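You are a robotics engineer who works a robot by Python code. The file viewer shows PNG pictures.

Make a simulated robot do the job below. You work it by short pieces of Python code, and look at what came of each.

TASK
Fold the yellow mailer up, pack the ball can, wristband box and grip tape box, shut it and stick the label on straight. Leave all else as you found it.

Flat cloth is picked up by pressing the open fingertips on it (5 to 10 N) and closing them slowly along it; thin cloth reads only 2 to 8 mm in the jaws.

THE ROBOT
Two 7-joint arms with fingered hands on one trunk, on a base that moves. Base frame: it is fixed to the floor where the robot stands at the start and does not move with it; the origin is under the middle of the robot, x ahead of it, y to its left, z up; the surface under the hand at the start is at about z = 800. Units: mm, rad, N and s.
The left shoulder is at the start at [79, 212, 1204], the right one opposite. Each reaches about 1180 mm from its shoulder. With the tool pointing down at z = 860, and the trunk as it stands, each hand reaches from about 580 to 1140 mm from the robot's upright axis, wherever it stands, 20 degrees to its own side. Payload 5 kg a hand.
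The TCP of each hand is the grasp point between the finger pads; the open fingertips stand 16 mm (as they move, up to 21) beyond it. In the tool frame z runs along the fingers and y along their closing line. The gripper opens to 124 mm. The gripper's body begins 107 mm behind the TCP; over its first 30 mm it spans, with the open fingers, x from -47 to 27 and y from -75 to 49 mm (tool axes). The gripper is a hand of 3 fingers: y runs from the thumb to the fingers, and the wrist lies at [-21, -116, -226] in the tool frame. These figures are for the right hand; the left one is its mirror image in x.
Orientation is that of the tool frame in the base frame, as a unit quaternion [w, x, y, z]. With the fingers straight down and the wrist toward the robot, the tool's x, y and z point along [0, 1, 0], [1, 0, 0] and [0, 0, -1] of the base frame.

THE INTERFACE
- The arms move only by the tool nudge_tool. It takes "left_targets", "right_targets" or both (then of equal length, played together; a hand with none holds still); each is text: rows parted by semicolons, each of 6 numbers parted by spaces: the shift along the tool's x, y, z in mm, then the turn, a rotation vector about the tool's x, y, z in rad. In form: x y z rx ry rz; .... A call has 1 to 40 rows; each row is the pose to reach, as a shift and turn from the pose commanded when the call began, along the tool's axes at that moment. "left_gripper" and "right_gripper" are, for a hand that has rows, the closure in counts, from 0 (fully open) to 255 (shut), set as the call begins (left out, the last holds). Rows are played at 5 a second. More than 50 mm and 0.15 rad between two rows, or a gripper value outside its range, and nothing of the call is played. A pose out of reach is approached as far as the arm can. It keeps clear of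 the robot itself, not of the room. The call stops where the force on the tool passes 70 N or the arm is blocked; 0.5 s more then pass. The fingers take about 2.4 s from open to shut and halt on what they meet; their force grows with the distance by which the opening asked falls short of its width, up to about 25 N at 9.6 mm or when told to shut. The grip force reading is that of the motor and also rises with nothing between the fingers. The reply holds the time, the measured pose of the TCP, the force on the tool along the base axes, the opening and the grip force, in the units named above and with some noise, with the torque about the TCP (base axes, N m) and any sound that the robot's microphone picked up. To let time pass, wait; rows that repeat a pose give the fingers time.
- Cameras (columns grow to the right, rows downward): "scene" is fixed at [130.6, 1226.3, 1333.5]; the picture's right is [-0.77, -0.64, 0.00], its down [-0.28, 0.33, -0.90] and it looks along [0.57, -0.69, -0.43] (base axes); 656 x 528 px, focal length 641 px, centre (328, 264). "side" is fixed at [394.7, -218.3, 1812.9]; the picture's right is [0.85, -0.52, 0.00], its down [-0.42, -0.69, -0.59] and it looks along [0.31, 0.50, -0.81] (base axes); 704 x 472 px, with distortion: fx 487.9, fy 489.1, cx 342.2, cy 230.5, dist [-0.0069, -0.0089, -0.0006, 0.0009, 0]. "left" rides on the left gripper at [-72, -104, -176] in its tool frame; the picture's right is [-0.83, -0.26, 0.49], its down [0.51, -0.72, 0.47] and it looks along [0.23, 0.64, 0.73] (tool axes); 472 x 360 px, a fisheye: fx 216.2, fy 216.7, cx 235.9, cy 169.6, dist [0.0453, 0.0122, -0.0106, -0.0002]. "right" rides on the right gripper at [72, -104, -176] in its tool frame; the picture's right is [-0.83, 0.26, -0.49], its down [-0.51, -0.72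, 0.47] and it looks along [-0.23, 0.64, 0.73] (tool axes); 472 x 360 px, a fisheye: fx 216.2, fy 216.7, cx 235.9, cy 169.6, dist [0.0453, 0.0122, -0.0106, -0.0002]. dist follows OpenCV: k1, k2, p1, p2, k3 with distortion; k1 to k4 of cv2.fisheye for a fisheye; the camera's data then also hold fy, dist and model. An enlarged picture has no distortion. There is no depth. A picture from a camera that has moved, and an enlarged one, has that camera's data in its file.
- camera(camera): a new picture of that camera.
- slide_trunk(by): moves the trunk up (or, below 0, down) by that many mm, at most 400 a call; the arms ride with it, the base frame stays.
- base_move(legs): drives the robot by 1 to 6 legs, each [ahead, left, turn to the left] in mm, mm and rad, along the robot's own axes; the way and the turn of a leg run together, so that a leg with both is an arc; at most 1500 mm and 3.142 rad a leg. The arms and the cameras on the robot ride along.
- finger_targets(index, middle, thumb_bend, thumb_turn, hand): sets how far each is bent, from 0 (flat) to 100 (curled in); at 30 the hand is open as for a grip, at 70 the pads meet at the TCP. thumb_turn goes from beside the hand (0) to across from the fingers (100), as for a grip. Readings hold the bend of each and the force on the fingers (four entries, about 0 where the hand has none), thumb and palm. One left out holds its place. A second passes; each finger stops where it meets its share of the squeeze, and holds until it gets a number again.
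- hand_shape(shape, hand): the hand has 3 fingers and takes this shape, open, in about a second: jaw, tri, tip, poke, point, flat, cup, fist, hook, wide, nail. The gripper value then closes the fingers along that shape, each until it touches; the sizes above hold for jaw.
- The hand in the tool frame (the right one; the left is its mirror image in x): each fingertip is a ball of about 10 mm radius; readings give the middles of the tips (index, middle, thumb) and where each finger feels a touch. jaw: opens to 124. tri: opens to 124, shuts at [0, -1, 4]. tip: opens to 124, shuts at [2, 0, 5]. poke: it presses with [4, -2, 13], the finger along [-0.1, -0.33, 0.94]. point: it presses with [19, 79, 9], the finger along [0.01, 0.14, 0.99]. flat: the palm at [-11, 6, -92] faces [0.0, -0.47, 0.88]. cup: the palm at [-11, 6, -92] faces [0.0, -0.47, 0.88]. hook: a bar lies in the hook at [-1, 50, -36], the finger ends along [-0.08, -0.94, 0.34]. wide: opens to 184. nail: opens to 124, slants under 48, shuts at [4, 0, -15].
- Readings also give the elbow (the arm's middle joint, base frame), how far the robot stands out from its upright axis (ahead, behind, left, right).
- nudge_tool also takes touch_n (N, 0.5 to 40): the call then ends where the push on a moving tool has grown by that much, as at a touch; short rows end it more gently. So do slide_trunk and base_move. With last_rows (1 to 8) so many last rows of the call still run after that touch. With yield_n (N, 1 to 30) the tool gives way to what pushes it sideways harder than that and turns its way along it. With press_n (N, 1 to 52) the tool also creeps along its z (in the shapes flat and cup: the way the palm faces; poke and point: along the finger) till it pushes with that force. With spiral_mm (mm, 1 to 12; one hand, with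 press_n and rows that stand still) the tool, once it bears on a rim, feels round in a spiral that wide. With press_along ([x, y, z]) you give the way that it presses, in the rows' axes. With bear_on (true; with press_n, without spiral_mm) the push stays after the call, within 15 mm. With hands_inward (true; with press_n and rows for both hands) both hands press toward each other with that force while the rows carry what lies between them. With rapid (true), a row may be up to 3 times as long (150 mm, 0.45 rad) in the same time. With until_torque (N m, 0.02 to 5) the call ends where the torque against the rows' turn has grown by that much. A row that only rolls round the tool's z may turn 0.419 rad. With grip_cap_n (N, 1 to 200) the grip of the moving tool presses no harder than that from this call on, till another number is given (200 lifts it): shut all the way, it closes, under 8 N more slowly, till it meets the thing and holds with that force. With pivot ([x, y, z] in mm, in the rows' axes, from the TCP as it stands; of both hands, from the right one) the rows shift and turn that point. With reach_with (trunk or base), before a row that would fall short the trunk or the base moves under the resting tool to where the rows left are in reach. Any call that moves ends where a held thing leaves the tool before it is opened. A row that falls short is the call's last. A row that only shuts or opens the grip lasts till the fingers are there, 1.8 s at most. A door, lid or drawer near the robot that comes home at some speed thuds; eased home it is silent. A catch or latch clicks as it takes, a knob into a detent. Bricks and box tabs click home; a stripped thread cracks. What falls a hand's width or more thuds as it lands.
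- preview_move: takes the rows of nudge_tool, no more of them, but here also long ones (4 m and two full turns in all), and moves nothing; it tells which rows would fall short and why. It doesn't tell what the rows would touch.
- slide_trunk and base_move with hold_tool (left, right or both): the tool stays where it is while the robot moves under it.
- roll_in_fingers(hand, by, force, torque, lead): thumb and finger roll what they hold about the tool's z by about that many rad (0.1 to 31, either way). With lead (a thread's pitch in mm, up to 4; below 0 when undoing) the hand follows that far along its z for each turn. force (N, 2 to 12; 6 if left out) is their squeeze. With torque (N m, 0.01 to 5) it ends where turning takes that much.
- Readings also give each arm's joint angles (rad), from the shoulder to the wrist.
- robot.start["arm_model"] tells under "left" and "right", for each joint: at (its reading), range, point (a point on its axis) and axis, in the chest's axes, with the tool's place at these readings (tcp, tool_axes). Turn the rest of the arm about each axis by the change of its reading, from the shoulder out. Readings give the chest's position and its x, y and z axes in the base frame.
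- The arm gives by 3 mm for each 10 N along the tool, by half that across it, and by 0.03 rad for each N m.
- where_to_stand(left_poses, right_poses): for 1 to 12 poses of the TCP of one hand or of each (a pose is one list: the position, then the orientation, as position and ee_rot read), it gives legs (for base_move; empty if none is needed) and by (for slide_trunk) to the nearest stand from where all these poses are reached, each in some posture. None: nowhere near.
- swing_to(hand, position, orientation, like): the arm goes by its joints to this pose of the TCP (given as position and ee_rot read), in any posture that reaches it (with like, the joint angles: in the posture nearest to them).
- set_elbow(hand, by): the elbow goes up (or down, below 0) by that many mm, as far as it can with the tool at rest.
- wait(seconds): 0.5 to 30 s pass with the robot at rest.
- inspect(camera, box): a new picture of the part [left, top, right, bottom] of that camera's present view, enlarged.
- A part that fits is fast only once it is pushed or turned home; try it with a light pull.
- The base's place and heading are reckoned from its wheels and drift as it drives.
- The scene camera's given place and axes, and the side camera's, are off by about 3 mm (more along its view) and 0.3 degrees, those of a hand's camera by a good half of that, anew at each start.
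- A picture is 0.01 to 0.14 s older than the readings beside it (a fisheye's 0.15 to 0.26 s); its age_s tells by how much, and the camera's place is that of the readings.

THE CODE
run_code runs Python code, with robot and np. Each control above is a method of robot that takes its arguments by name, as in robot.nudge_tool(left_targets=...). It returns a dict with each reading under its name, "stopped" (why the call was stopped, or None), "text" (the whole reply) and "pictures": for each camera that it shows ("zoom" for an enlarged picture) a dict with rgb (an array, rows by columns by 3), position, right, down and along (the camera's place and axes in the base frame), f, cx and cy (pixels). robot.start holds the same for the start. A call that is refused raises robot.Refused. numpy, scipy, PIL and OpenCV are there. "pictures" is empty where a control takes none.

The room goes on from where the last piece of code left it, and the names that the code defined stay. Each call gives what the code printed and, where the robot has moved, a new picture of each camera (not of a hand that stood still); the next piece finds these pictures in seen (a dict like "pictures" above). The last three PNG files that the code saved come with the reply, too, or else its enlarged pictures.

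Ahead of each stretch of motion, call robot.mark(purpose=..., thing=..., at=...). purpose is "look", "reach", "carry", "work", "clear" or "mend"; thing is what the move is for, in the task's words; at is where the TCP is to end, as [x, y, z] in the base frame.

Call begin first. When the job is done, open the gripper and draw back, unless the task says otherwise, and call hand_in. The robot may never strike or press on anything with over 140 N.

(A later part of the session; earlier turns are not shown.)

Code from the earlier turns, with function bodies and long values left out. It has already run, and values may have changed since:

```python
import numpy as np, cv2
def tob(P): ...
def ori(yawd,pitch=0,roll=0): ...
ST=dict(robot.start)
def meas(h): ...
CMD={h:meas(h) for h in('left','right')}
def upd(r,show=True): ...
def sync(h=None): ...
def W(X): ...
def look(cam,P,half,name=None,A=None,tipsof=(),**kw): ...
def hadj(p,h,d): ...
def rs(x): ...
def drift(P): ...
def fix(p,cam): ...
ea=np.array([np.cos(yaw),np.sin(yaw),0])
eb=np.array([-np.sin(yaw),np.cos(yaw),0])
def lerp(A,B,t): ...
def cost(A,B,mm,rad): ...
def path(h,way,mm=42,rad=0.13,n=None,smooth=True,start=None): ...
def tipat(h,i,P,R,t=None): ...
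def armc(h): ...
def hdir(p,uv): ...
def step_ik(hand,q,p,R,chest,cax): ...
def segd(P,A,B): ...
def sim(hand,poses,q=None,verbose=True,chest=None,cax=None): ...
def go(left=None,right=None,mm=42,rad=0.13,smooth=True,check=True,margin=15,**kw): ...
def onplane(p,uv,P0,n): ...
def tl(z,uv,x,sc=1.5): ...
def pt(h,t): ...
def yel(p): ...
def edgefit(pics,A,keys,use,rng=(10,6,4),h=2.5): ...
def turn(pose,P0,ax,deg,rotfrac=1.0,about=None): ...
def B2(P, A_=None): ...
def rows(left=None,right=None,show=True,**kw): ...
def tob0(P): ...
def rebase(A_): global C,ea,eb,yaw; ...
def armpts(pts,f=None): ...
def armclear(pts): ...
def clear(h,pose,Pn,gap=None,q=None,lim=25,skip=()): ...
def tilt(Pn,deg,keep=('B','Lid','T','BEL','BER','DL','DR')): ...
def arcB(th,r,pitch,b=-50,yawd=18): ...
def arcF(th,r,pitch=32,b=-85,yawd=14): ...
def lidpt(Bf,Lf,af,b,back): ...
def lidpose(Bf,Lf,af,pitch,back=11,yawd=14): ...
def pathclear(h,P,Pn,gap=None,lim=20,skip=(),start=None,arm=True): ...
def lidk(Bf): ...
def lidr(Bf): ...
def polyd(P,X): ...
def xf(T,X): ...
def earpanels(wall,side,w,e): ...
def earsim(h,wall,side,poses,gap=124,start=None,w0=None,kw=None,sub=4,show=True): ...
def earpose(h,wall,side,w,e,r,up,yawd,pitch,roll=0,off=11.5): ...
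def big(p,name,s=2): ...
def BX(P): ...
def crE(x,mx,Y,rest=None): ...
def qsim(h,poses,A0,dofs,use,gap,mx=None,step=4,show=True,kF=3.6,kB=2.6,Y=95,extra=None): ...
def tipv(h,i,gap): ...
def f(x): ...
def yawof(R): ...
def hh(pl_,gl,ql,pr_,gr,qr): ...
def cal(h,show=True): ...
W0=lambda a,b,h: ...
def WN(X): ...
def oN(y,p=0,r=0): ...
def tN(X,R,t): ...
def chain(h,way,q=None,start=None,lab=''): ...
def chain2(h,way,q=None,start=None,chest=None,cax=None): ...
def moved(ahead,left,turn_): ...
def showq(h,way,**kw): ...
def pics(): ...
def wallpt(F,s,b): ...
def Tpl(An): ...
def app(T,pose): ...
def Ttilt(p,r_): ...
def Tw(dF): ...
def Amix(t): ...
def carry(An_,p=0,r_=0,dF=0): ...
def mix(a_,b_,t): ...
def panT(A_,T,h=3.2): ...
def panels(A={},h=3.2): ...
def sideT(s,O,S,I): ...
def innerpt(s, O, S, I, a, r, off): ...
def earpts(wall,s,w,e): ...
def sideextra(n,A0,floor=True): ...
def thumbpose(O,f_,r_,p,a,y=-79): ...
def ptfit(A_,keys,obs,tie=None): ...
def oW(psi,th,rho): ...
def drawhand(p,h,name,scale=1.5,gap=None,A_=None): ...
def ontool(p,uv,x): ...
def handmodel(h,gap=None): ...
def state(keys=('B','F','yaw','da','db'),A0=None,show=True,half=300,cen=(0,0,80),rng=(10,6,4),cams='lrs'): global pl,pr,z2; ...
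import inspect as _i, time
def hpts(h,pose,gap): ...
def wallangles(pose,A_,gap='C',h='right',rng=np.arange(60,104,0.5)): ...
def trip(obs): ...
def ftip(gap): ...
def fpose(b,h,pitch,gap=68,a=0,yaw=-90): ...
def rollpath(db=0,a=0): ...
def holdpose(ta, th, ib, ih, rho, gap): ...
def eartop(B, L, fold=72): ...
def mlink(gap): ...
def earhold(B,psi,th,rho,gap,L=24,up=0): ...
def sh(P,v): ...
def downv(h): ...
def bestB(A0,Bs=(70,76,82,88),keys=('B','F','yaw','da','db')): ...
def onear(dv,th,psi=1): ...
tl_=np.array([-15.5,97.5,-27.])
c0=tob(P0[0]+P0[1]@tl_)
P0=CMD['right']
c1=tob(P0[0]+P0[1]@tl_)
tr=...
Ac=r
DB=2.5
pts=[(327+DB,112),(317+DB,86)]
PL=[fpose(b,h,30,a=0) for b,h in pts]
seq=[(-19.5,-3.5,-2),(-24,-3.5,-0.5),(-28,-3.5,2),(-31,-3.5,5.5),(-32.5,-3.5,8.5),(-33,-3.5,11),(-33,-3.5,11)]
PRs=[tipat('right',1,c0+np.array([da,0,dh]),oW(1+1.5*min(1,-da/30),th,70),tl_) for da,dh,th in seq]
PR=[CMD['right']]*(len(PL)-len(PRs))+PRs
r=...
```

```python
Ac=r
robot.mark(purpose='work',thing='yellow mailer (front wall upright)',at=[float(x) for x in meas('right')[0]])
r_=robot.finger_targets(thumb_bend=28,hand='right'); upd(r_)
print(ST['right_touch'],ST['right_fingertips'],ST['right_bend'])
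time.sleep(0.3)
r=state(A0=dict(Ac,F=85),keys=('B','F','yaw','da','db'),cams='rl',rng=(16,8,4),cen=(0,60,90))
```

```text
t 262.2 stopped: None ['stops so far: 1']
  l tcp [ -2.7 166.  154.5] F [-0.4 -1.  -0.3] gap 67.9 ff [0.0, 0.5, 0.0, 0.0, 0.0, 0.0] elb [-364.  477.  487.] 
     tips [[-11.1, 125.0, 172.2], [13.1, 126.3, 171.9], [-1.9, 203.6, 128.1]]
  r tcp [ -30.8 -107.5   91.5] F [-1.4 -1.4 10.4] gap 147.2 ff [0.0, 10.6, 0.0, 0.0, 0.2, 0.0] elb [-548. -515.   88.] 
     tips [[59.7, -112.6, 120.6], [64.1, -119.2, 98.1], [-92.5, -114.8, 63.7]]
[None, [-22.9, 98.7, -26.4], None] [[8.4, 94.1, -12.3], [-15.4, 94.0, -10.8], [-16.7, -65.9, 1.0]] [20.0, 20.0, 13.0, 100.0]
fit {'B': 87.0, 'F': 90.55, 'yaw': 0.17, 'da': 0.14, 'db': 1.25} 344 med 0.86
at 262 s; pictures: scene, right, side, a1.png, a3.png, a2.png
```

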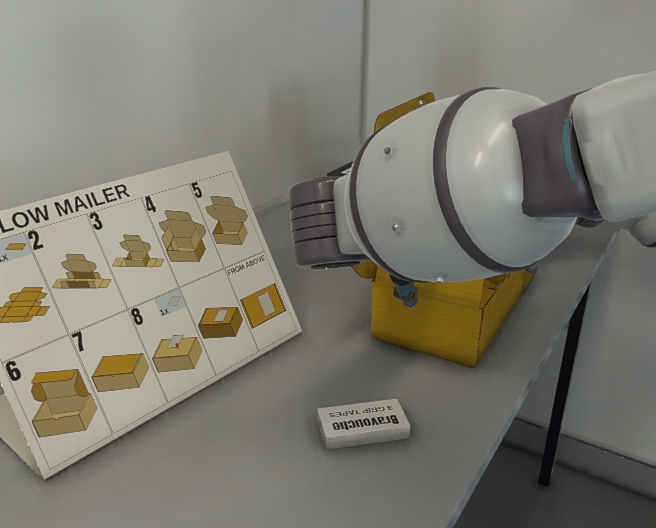

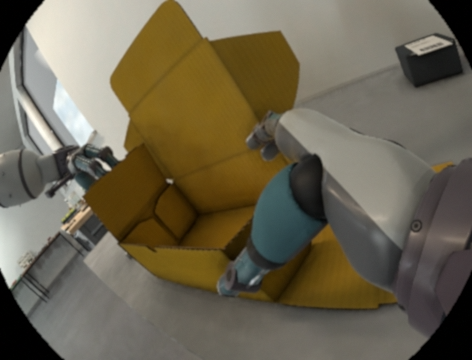

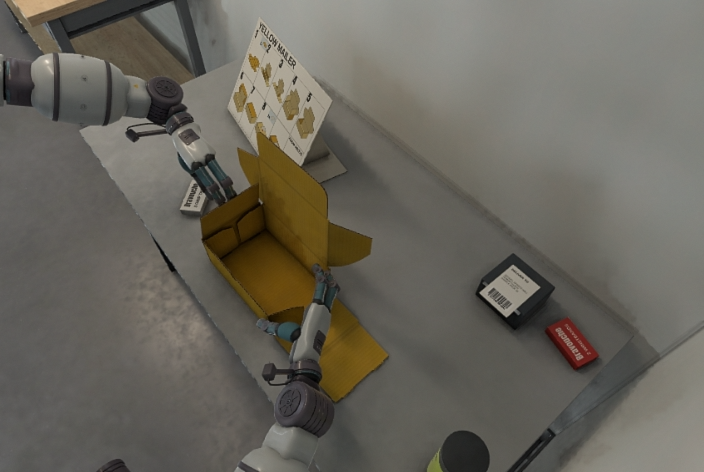

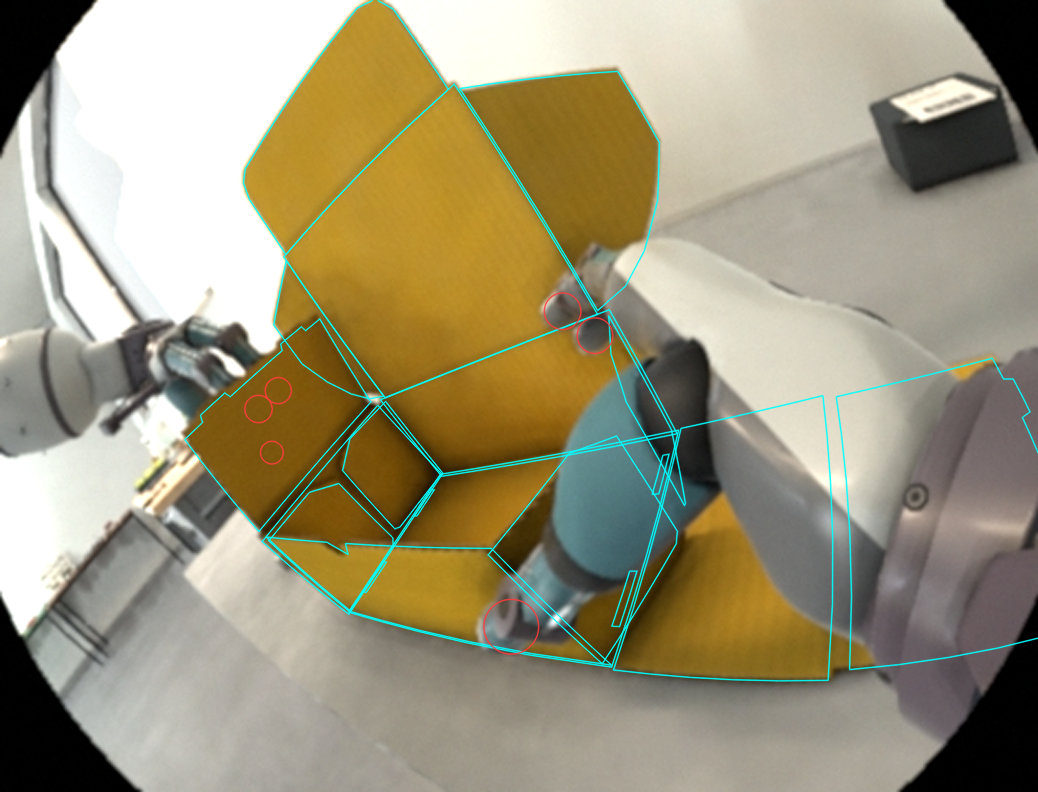

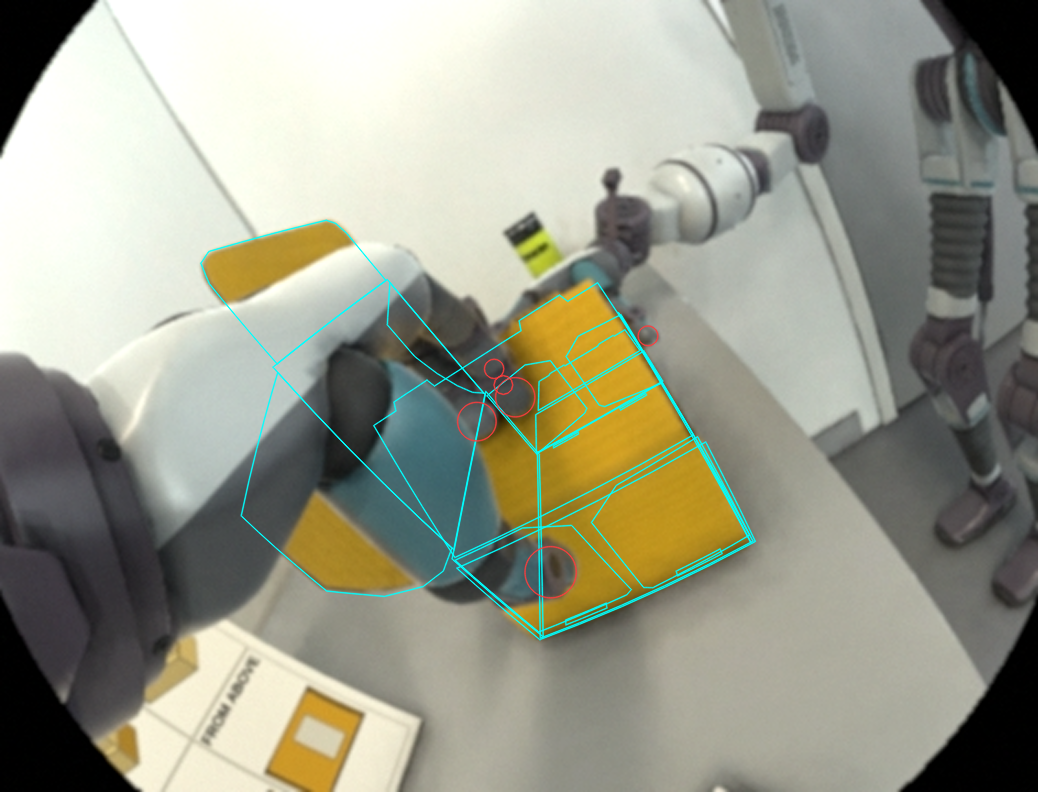

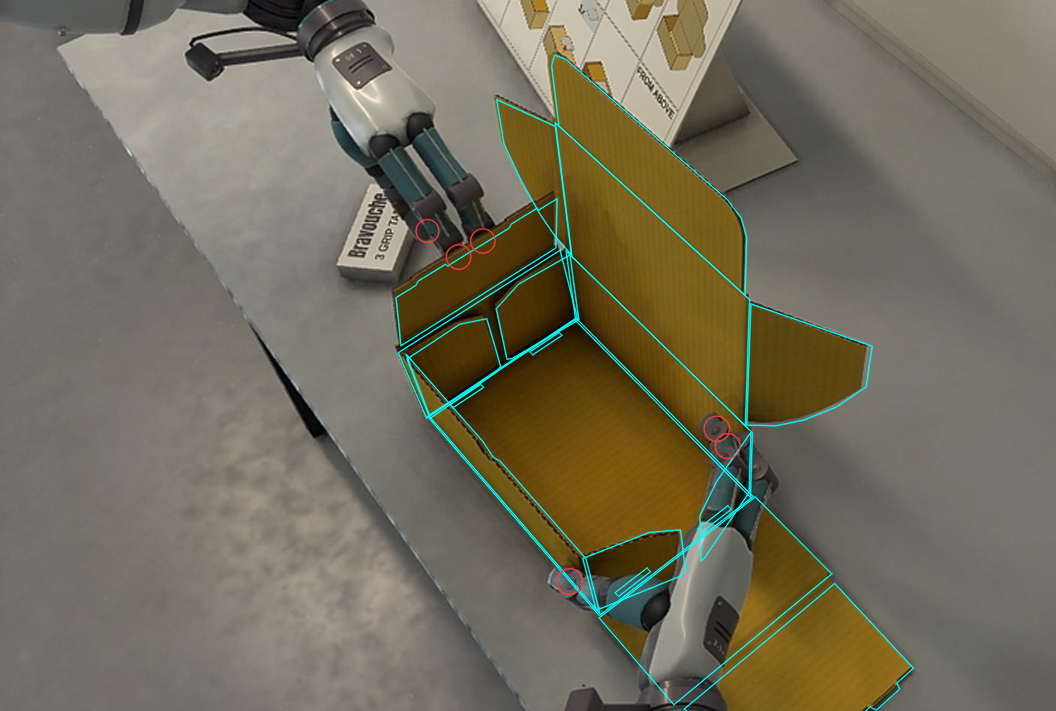

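```python
Ac=r; DB=1.0
PL=[]
for O,ph,r_,p in ((90,24,69,30),(91,34,67.5,30),(91,45,66,30),(91,56,64,30),(91,67,62,30),(90.5,78,60,29),(90,89,58,28),(90,99,57,26.5),(90,108,56,25),(90,114,55.5,24),(90,114,55.5,24)):
    e=innerpt(1,O,ph*0.55,ph*0.45,0,r_,11.6); P=fpose(e[1]+DB,e[2],p,a=0); PL.append(P)
    print(ph,e.round(0),tob(P[0]+P[1]@np.array(ST['left_fingertips'][2])).round(0))
PR=[sh(CMD['right'],-1.1*ea),sh(CMD['right'],-2.2*ea)]; PR+= [PR[-1]]*(len(PL)-2)
robot.mark(purpose='work',thing='yellow mailer (roll the left inner wall over the ears)',at=[float(x) for x in PL[-1][0]])
r=rows(left=PL,right=PR)
print(ST['right_touch'],ST['left_touch'])
time.sleep(0.3)
r=state(A0=dict(Ac,B=88,F=88.5,OL=90,SL=62,IL=52,BEL=90,FEL=90),keys=('B','F','yaw','da','db'),cams='rl',rng=(10,6,4),cen=(0,60,90),half=200)
```

```text
24 [  0. 109. 173.] [ -3. 188. 128.]
34 [  0.  95. 167.] [ -3. 174. 122.]
45 [  0.  84. 159.] [ -3. 163. 114.]
56 [  0.  75. 149.] [ -3. 154. 104.]
67 [  0.  69. 138.] [ -3. 147.  93.]
78 [  0.  66. 127.] [ -3. 145.  83.]
89 [  0.  65. 115.] [ -3. 145.  73.]
99 [  0.  64. 105.] [ -3. 145.  65.]
108 [ 0. 65. 95.] [ -3. 147.  57.]
114 [ 0. 66. 89.] [ -3. 149.  53.]
114 [ 0. 66. 89.] [ -3. 149.  53.]
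t 264.8 stopped: None ["left joints allow a turn about the tool's z of: [6.109, -4.363]", "right joints allow a turn about the tool's z of: [2.618, -3.142]", 'stops so far: 1']
  l tcp [ -2.5 108.8  74.8] F [ 0.2 -0.2  1.9] gap 68.2 ff [0.6, 1.4, 0.0, 0.1, 0.0, 0.0] elb [-325.  448.  469.] 
     tips [[-11.4, 67.7, 88.4], [12.8, 66.3, 88.1], [-1.6, 148.8, 52.3]]
  r tcp [ -32.9 -107.6   90.1] F [-1.8 -0.1 10.8] gap 147.8 ff [0.1, 10.7, 0.0, 0.0, 0.1, 0.0] elb [-548. -515.   90.] 
     tips [[57.7, -112.5, 119.2], [62.1, -119.0, 96.7], [-95.3, -113.6, 62.2]]
[None, [-22.9, 98.5, -27.9], None] [[-9.4, 36.7, 10.8], [17.1, 41.3, 15.1], None]
fit {'B': 88.37, 'F': 87.33, 'yaw': 0.61, 'da': 0.2, 'db': 0.47} 321 med 0.56
at 265 s; pictures: scene, left, side, a1.png, a3.png, a2.png
```

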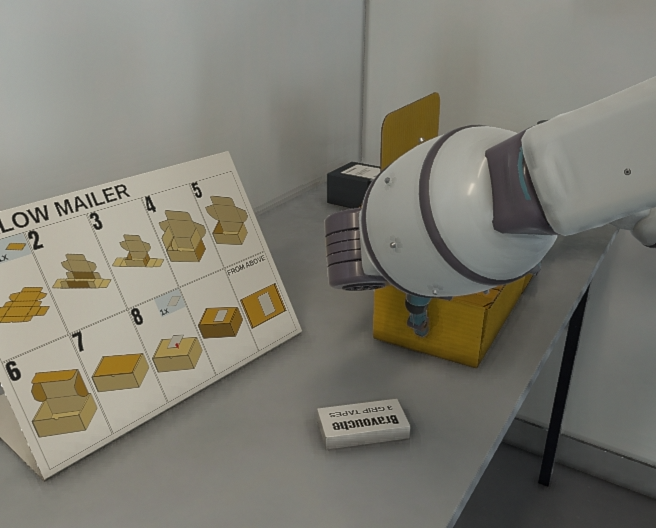

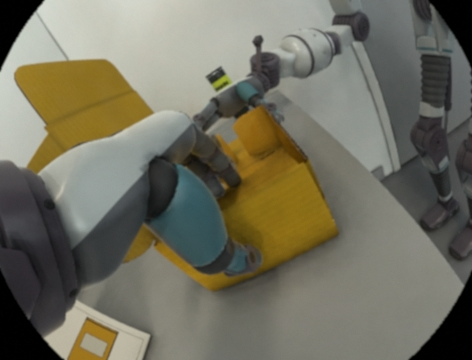

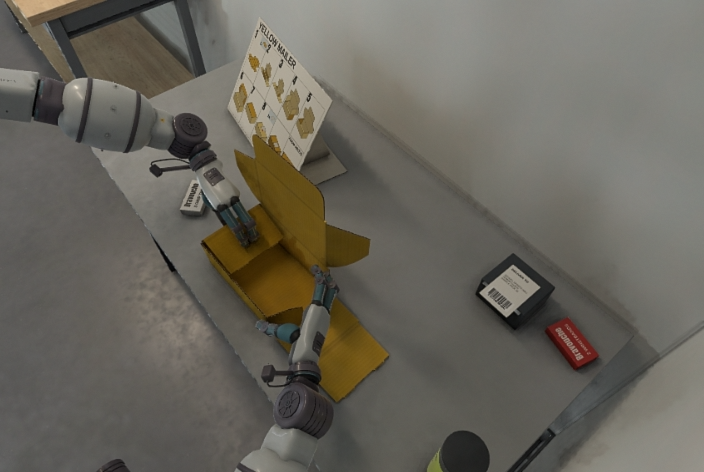

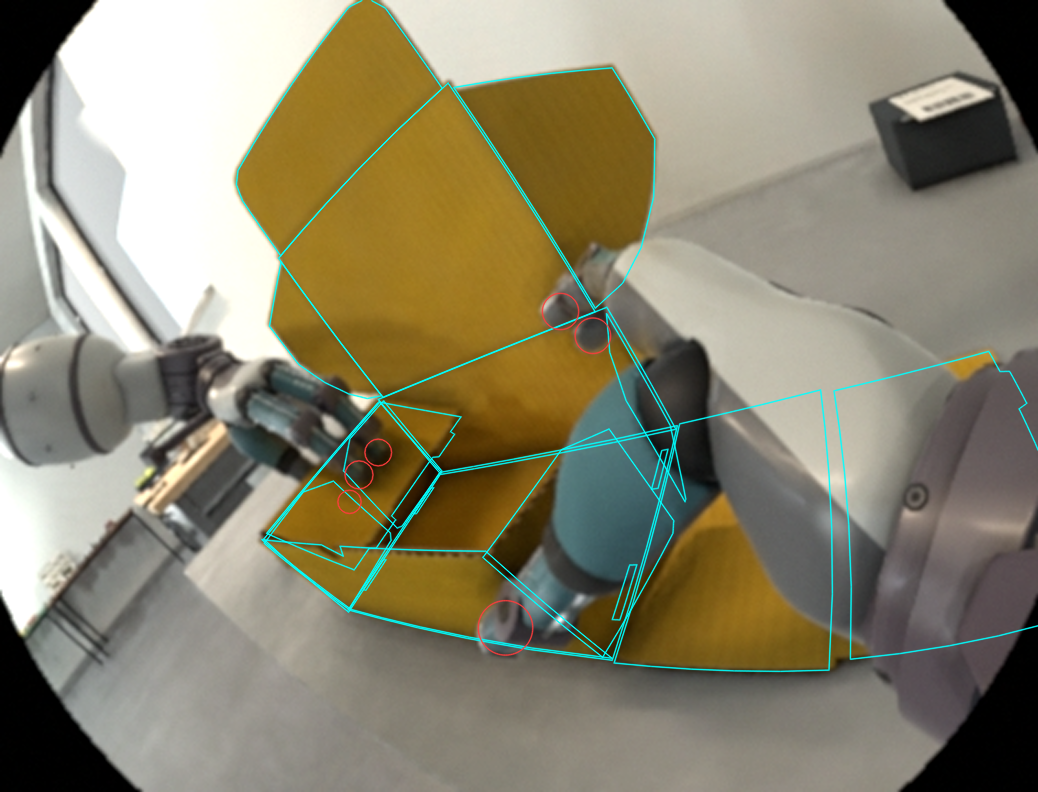

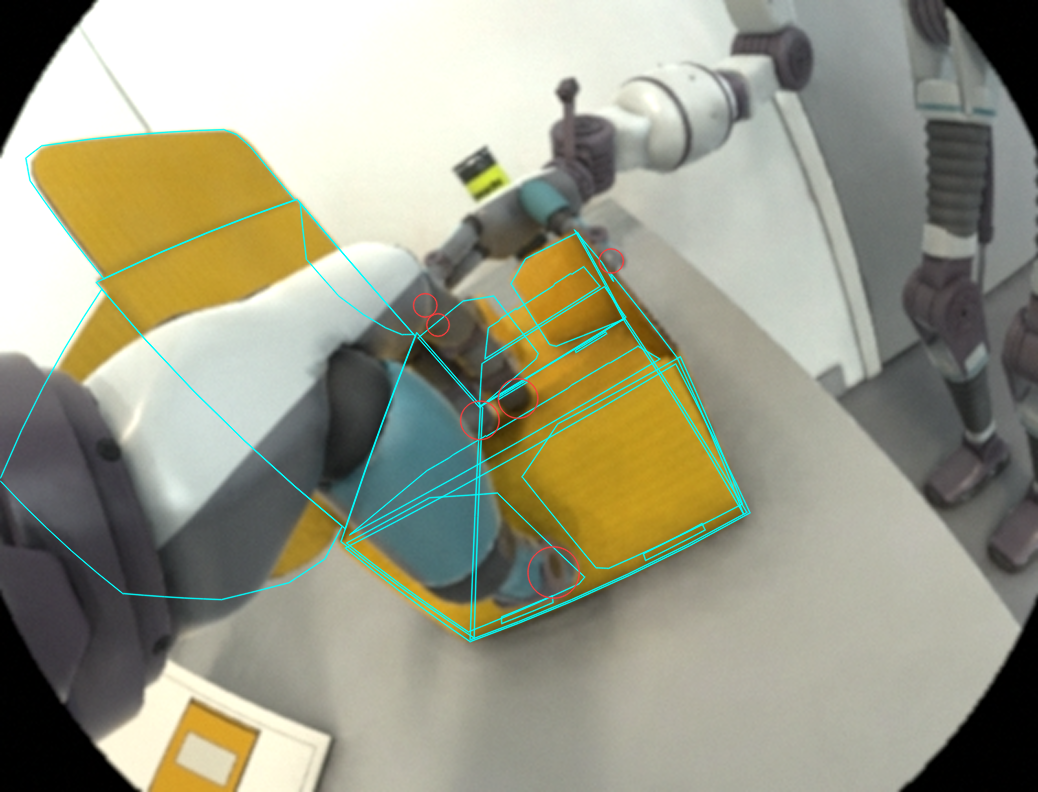

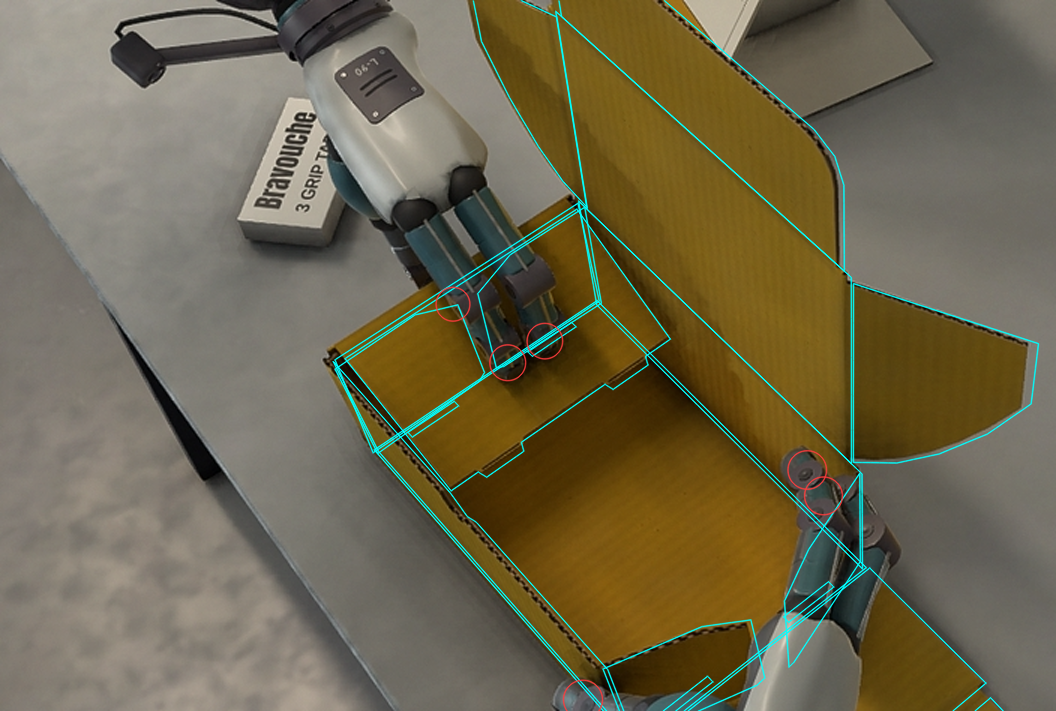

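```python
Ac=r; DB=0.6
def pinchpose(g,pitch,tb,th,a=-2.5,h='left',yaw=-90):
    R=ori(yaw,pitch,0); return tipat(h,2,(a,tb,th),R,np.array([0,-(g+22)/2,4.]))
PL=[pinchpose(g,p,tb+DB,th) for g,p,tb,th in ((62,21,146,51),(52,17,143.5,50),(40,10,142,49),(28,4,141.5,48),(17,0,141,47.5),(11,0,140.7,47.5))]
PL+=[PL[-1]]*3
for p_ in PL: print(tob(p_[0]).round(1),end=' ')
robot.mark(purpose='work',thing='yellow mailer (press the left inner wall out against the ears)',at=[float(x) for x in PL[-1][0]])
r_=rows(left=PL,left_gripper=255,grip_cap_n=22)
print(r_['text'][-400:])
print(ST['right_touch'],ST['left_touch'])
time.sleep(0.3)
r=state(A0=dict(Ac,SL=90,IL=90),keys=('B','F','yaw','da','db'),cams='rl',rng=(10,6,4),cen=(0,100,60),half=130)
```

```text
[ -2.5 108.8  69.8] [ -2.5 109.9  64.6] [ -2.5 112.8  58.3] [ -2.5 117.4  53.7] [ -2.5 122.1  51.5] [ -2.5 124.8  51.5] [ -2.5 124.8  51.5] [ -2.5 124.8  51.5] [ -2.5 124.8  51.5] t 267.1 stopped: None ["left joints allow a turn about the tool's z of: [5.236, -0.524]", 'stops so far: 1']
  l tcp [ -1.6 124.3  51.6] F [-0.5 -1.5  0.5] gap 51.8 ff [1.1, 0.6, 0.0, 0.0, 0.0, 0.0] elb [-292.  425.  528.] 
     tips [[-10.3, 80.3, 46.5], [15.0, 79.8, 46.3], [-0.9, 150.2, 47.5]]
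  r tcp [ -33.1 -107.2   90.1] F [-2.3  1.1 10.5] gap 146.6 ff [0.0, 10.4, 0.0, 0.1, 1.4, 0.1] elb [-549. -516.   89.] 
     tips [[57.5, -112.3, 119.0], [61.8, -118.9, 96.5], [-94.1, -116.1, 60.3]]
915, 1.269, -0.55, 0.251]
right_elbow: [103.7, -210.1, 888.8]
left joints allow a turn about the tool's z of: [5.236, -0.524]
trunk travel left (down, up): [-528.0, 35.0]
robot x, y, heading: [-17.9, 133.2, 0.253]
stands out: [718.0, 260.0, 653.0, 446.0]
chest position: [-7.2, 137.6, 1350.5]
chest axes: [[0.9364, 0.2426, -0.2534], [-0.2508, 0.968, 0.0001], [0.2454, 0.0635, 0.9673]]
stops so far: 1
[None, [-23.3, 99.4, -28.3], [-17.9, -55.3, -6.5]] [[-8.7, 37.1, 8.4], [16.0, 37.0, 10.3], None]
fit {'B': 88.41, 'F': 87.39, 'yaw': 0.33, 'da': 0.3, 'db': 0.81} 319 med 0.39
at 268 s; pictures: scene, left, side, a1.png, a3.png, a2.png
```

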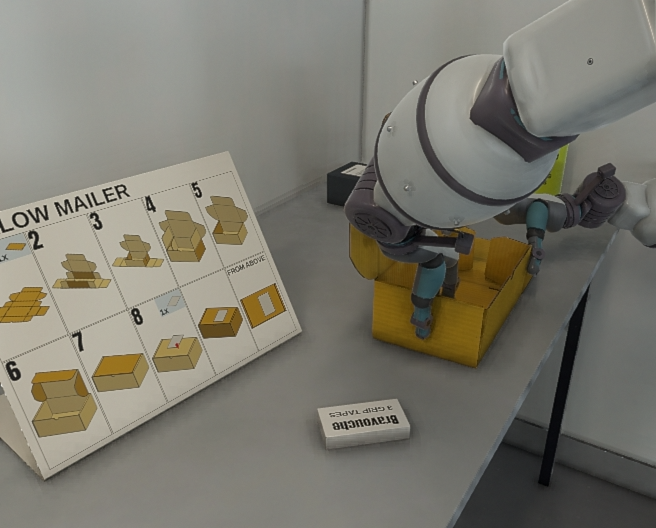

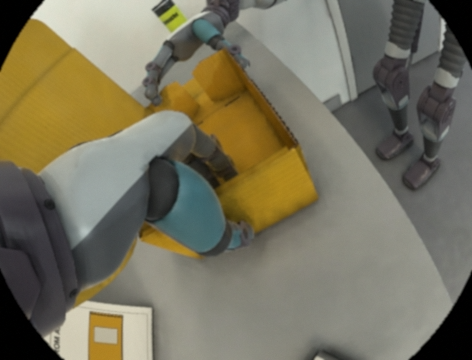

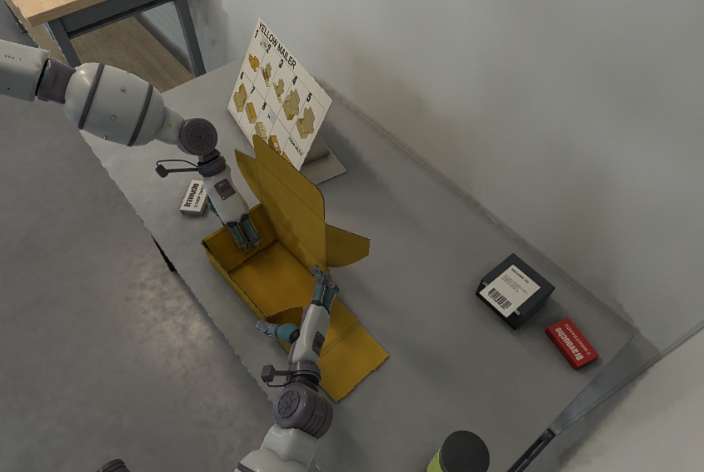

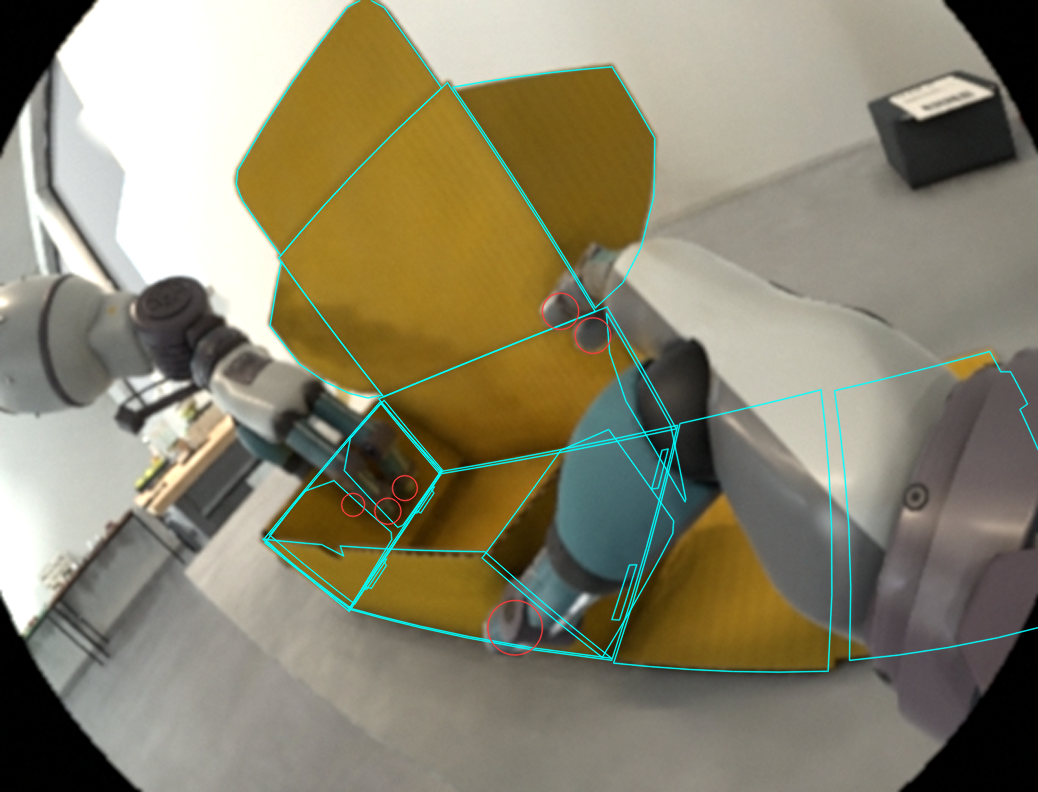

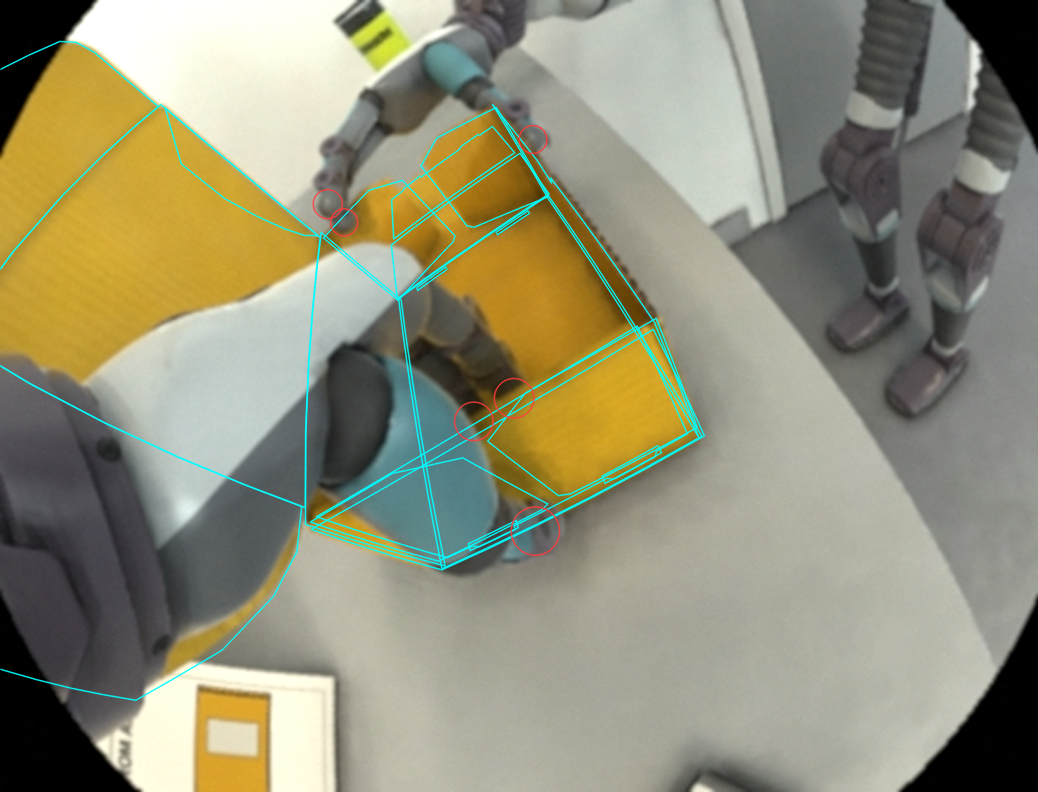

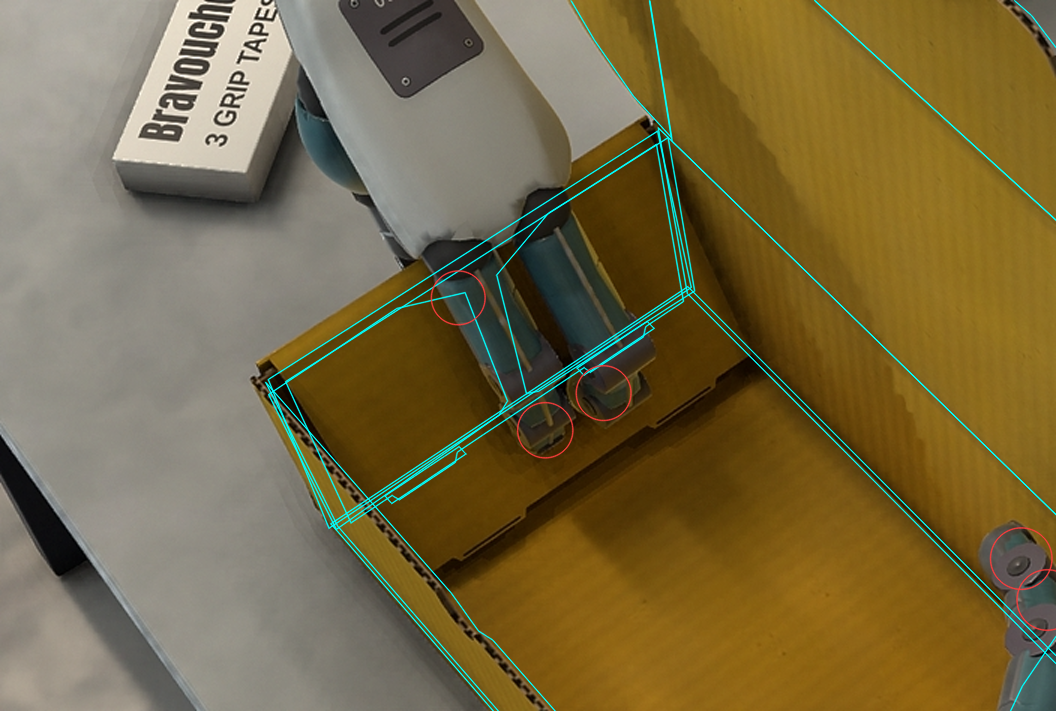

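```python
r_=robot.camera(camera='side'); print(r_['text'][:1500])
```

```text
taken
at 268 s; pictures: none, as the robot has not moved
```

```python
r_=robot.wait(seconds=0.5); upd(r_)
print(ST['left_fingertips'],ST['left_touch'],ST['left_bend'],ST['left_gripper_force'])
print([l for l in r_['text'].split('\n') if not l.startswith(('left_','right_'))])
```

```text
t 268.8 stopped: None ['stops so far: 1']
  l tcp [ -2.3 127.2  51.1] F [-1.   4.5  0.4] gap 37.6 ff [2.4, 0.1, 0.1, 0.0, 6.6, 0.0] elb [-292.  425.  528.] 
     tips [[-11.6, 90.4, 47.0], [12.5, 89.2, 47.1], [-3.5, 135.1, 50.2]]
  r tcp [ -32.9 -107.5   90. ] F [-1.1 -1.4 11. ] gap 146.3 ff [0.0, 10.3, 0.0, 0.0, 0.0, 0.0] elb [-549. -516.   89.] 
     tips [[57.8, -112.6, 118.9], [63.0, -119.0, 97.4], [-93.4, -116.9, 61.1]]
[[-9.4, 36.7, 4.2], [14.7, 38.0, 4.0], [-1.1, -7.9, 0.9]] [[-9.3, 28.3, 6.2], None, [-1.2, 0.2, 1.1]] [53.0, 52.0, 66.0, 100.0] 22.3
['clock: 268.8', 'trunk travel left (down, up): [-528.0, 35.0]', 'robot x, y, heading: [-17.9, 133.2, 0.253]', 'stands out: [718.0, 260.0, 654.0, 446.0]', 'chest position: [-7.2, 138.2, 1350.5]', 'chest axes: [[0.9363, 0.2428, -0.2537], [-0.251, 0.968, -0.0003], [0.2455, 0.0639, 0.9673]]', 'stops so far: 1']
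at 269 s; pictures: scene, left, side
```

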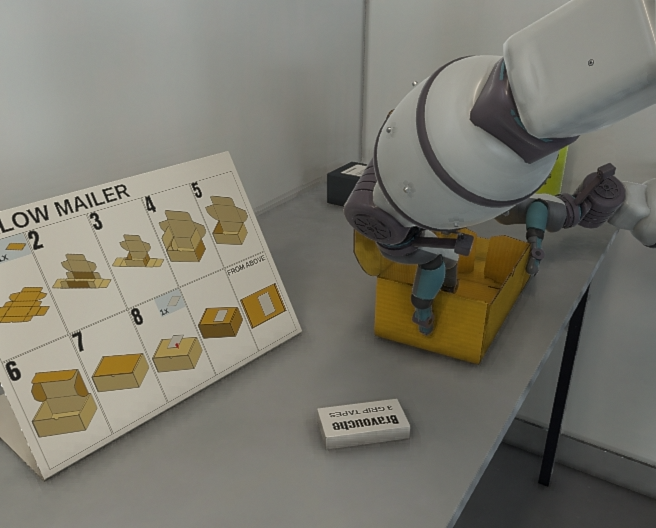

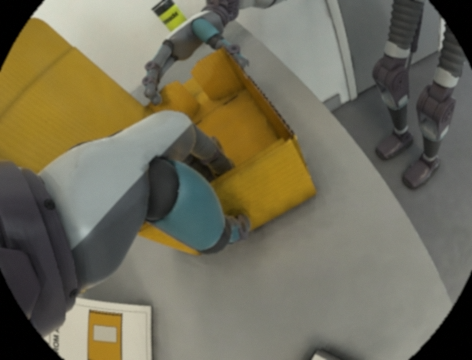

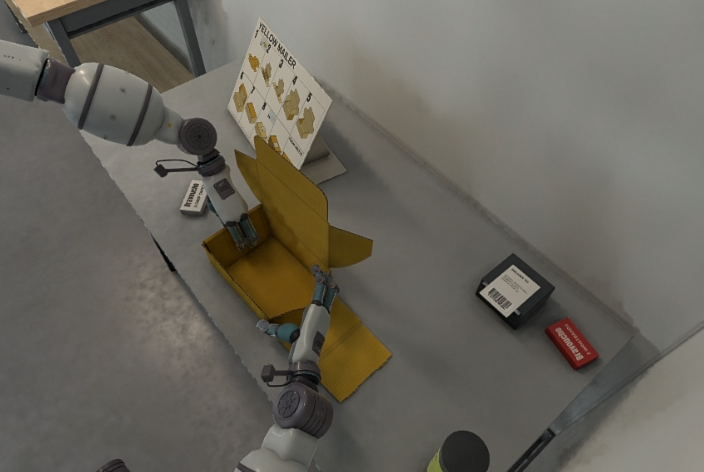

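```python
P=sh(CMD['left'],2.5*eb)
r_=rows(left=[P]*7,left_gripper=255)
print(ST['left_fingertips'],ST['left_touch'],ST['left_bend'],ST['left_gripper_force'])
print([l for l in r_['text'].split('\n') if not l.startswith(('left_','right_'))])
time.sleep(0.3)
r=state(A0=dict(Ac,SL=90,IL=90,db=-4,B=87),keys=('B','F','yaw','da','db'),cams='rl',rng=(10,6,4),cen=(0,100,60),half=130)
```

```text
t 270.7 stopped: None ["left joints allow a turn about the tool's z of: [5.236, -0.524]", 'stops so far: 1']
  l tcp [ -2.4 127.7  50.7] F [-1.3  3.   0.4] gap 28.1 ff [8.5, 2.7, 0.0, 0.0, 15.4, 0.1] elb [-294.  432.  528.] 
     tips [[-11.3, 93.8, 46.7], [12.6, 93.3, 46.1], [-3.4, 132.7, 48.7]]
  r tcp [ -33.2 -107.1   89.8] F [-2.6 -0.9 10.7] gap 144.1 ff [0.0, 10.5, 0.1, 0.0, 1.3, 0.0] elb [-549. -518.   91.] 
     tips [[57.4, -112.4, 118.8], [62.6, -118.9, 97.3], [-89.7, -116.9, 57.7]]
[[-9.1, 33.9, 4.0], [14.8, 34.5, 4.6], [-1.0, -5.0, 2.0]] [[-8.2, 27.4, 5.5], [14.7, 26.4, 5.9], [-1.7, 1.5, 1.9]] [55.0, 55.0, 73.0, 100.0] 22.0
['clock: 270.7', "left joints allow a turn about the tool's z of: [5.236, -0.524]", 'trunk travel left (down, up): [-528.0, 35.0]', 'robot x, y, heading: [-17.9, 133.2, 0.253]', 'stands out: [718.0, 260.0, 655.0, 445.0]', 'chest position: [-7.3, 138.2, 1350.5]', 'chest axes: [[0.9364, 0.2426, -0.2535], [-0.2509, 0.968, -0.0003], [0.2453, 0.0639, 0.9673]]', 'stops so far: 1']
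fit {'B': 89.2, 'F': 87.81, 'yaw': 1.37, 'da': 0.17, 'db': -3.62} 322 med 0.56
at 271 s; pictures: scene, left, side, a1.png, a3.png, a2.png
```

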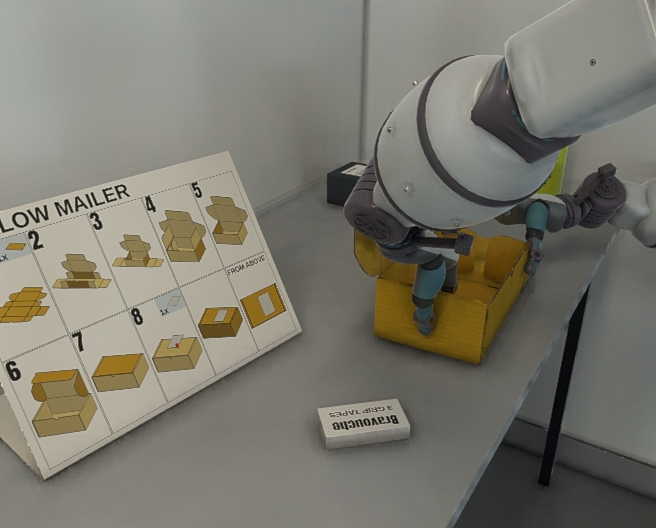

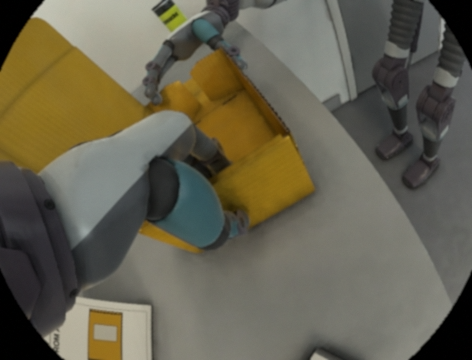

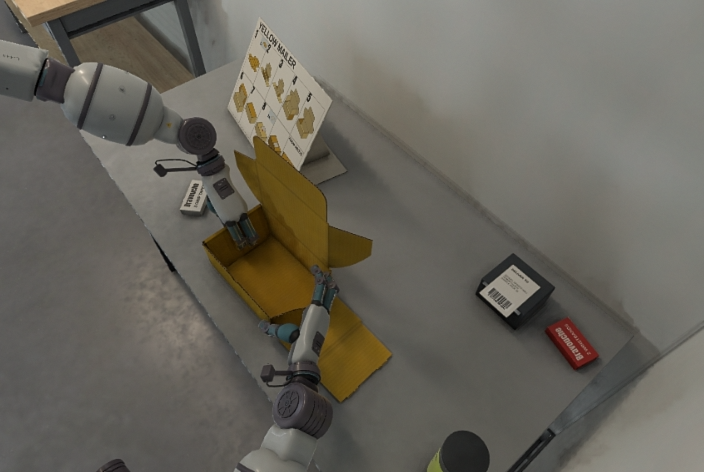

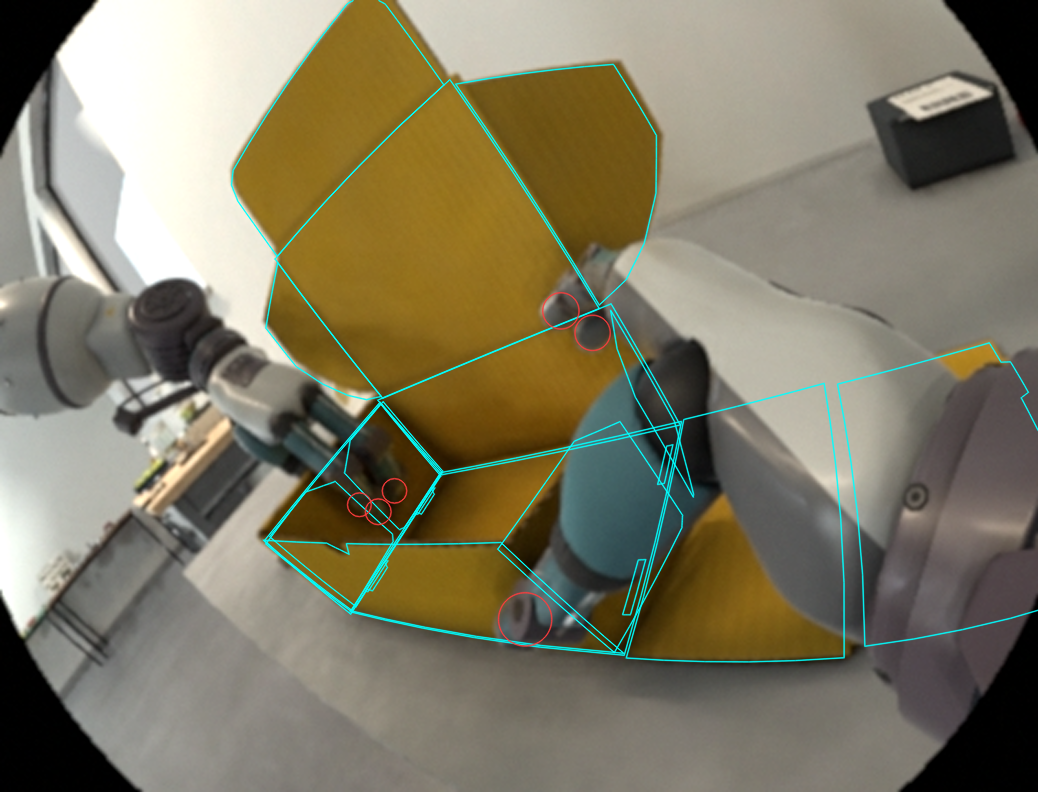

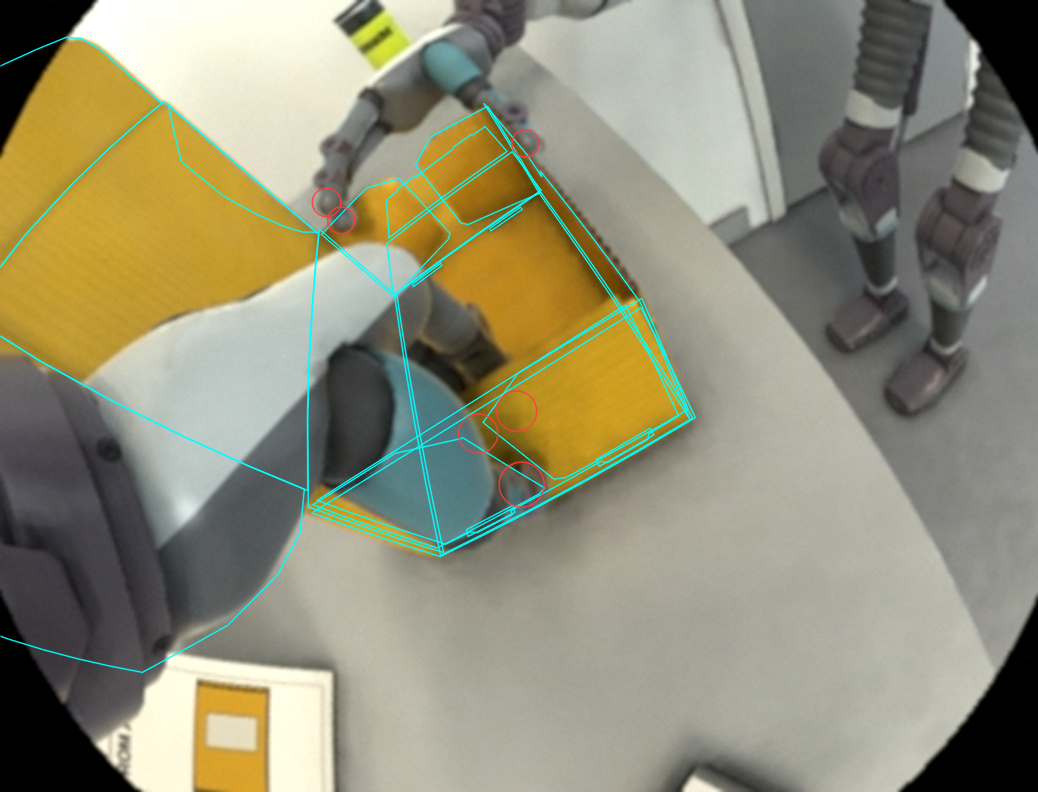

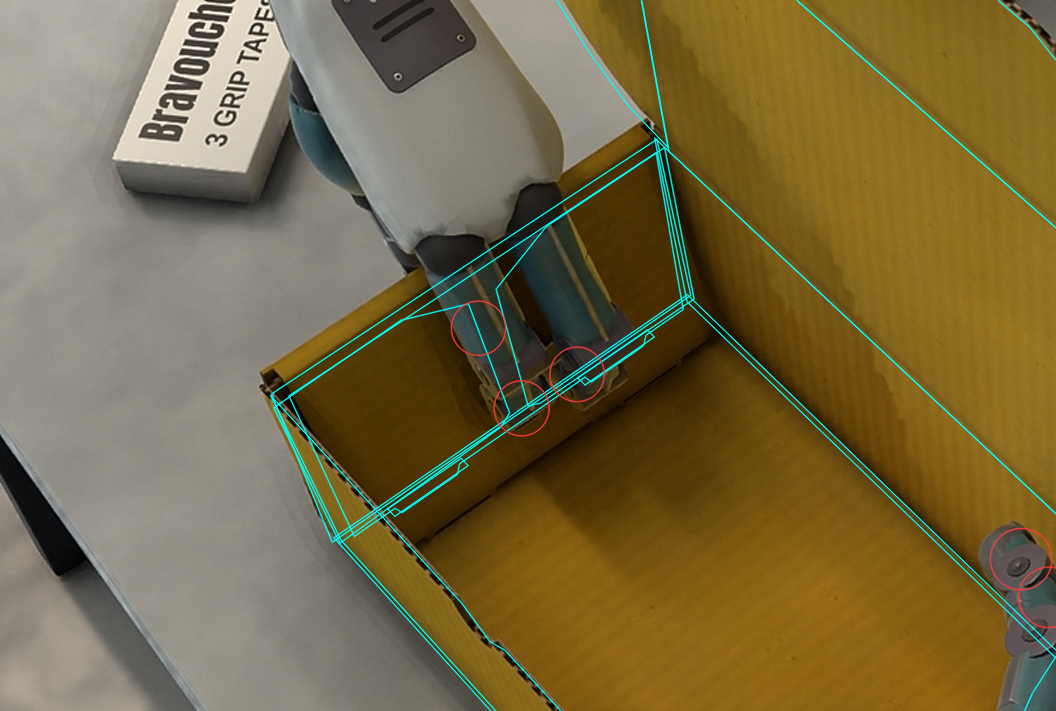

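```python
Ac=r
pa=look('side',(-70,120,95),28,'b1.png')
pb=look('side',(-20,105,5),50,'b2.png')
pc=look('right',(0,110,50),90,'b3.png')
```

```text
at 271 s; pictures: b1.png, b2.png, b3.png
```

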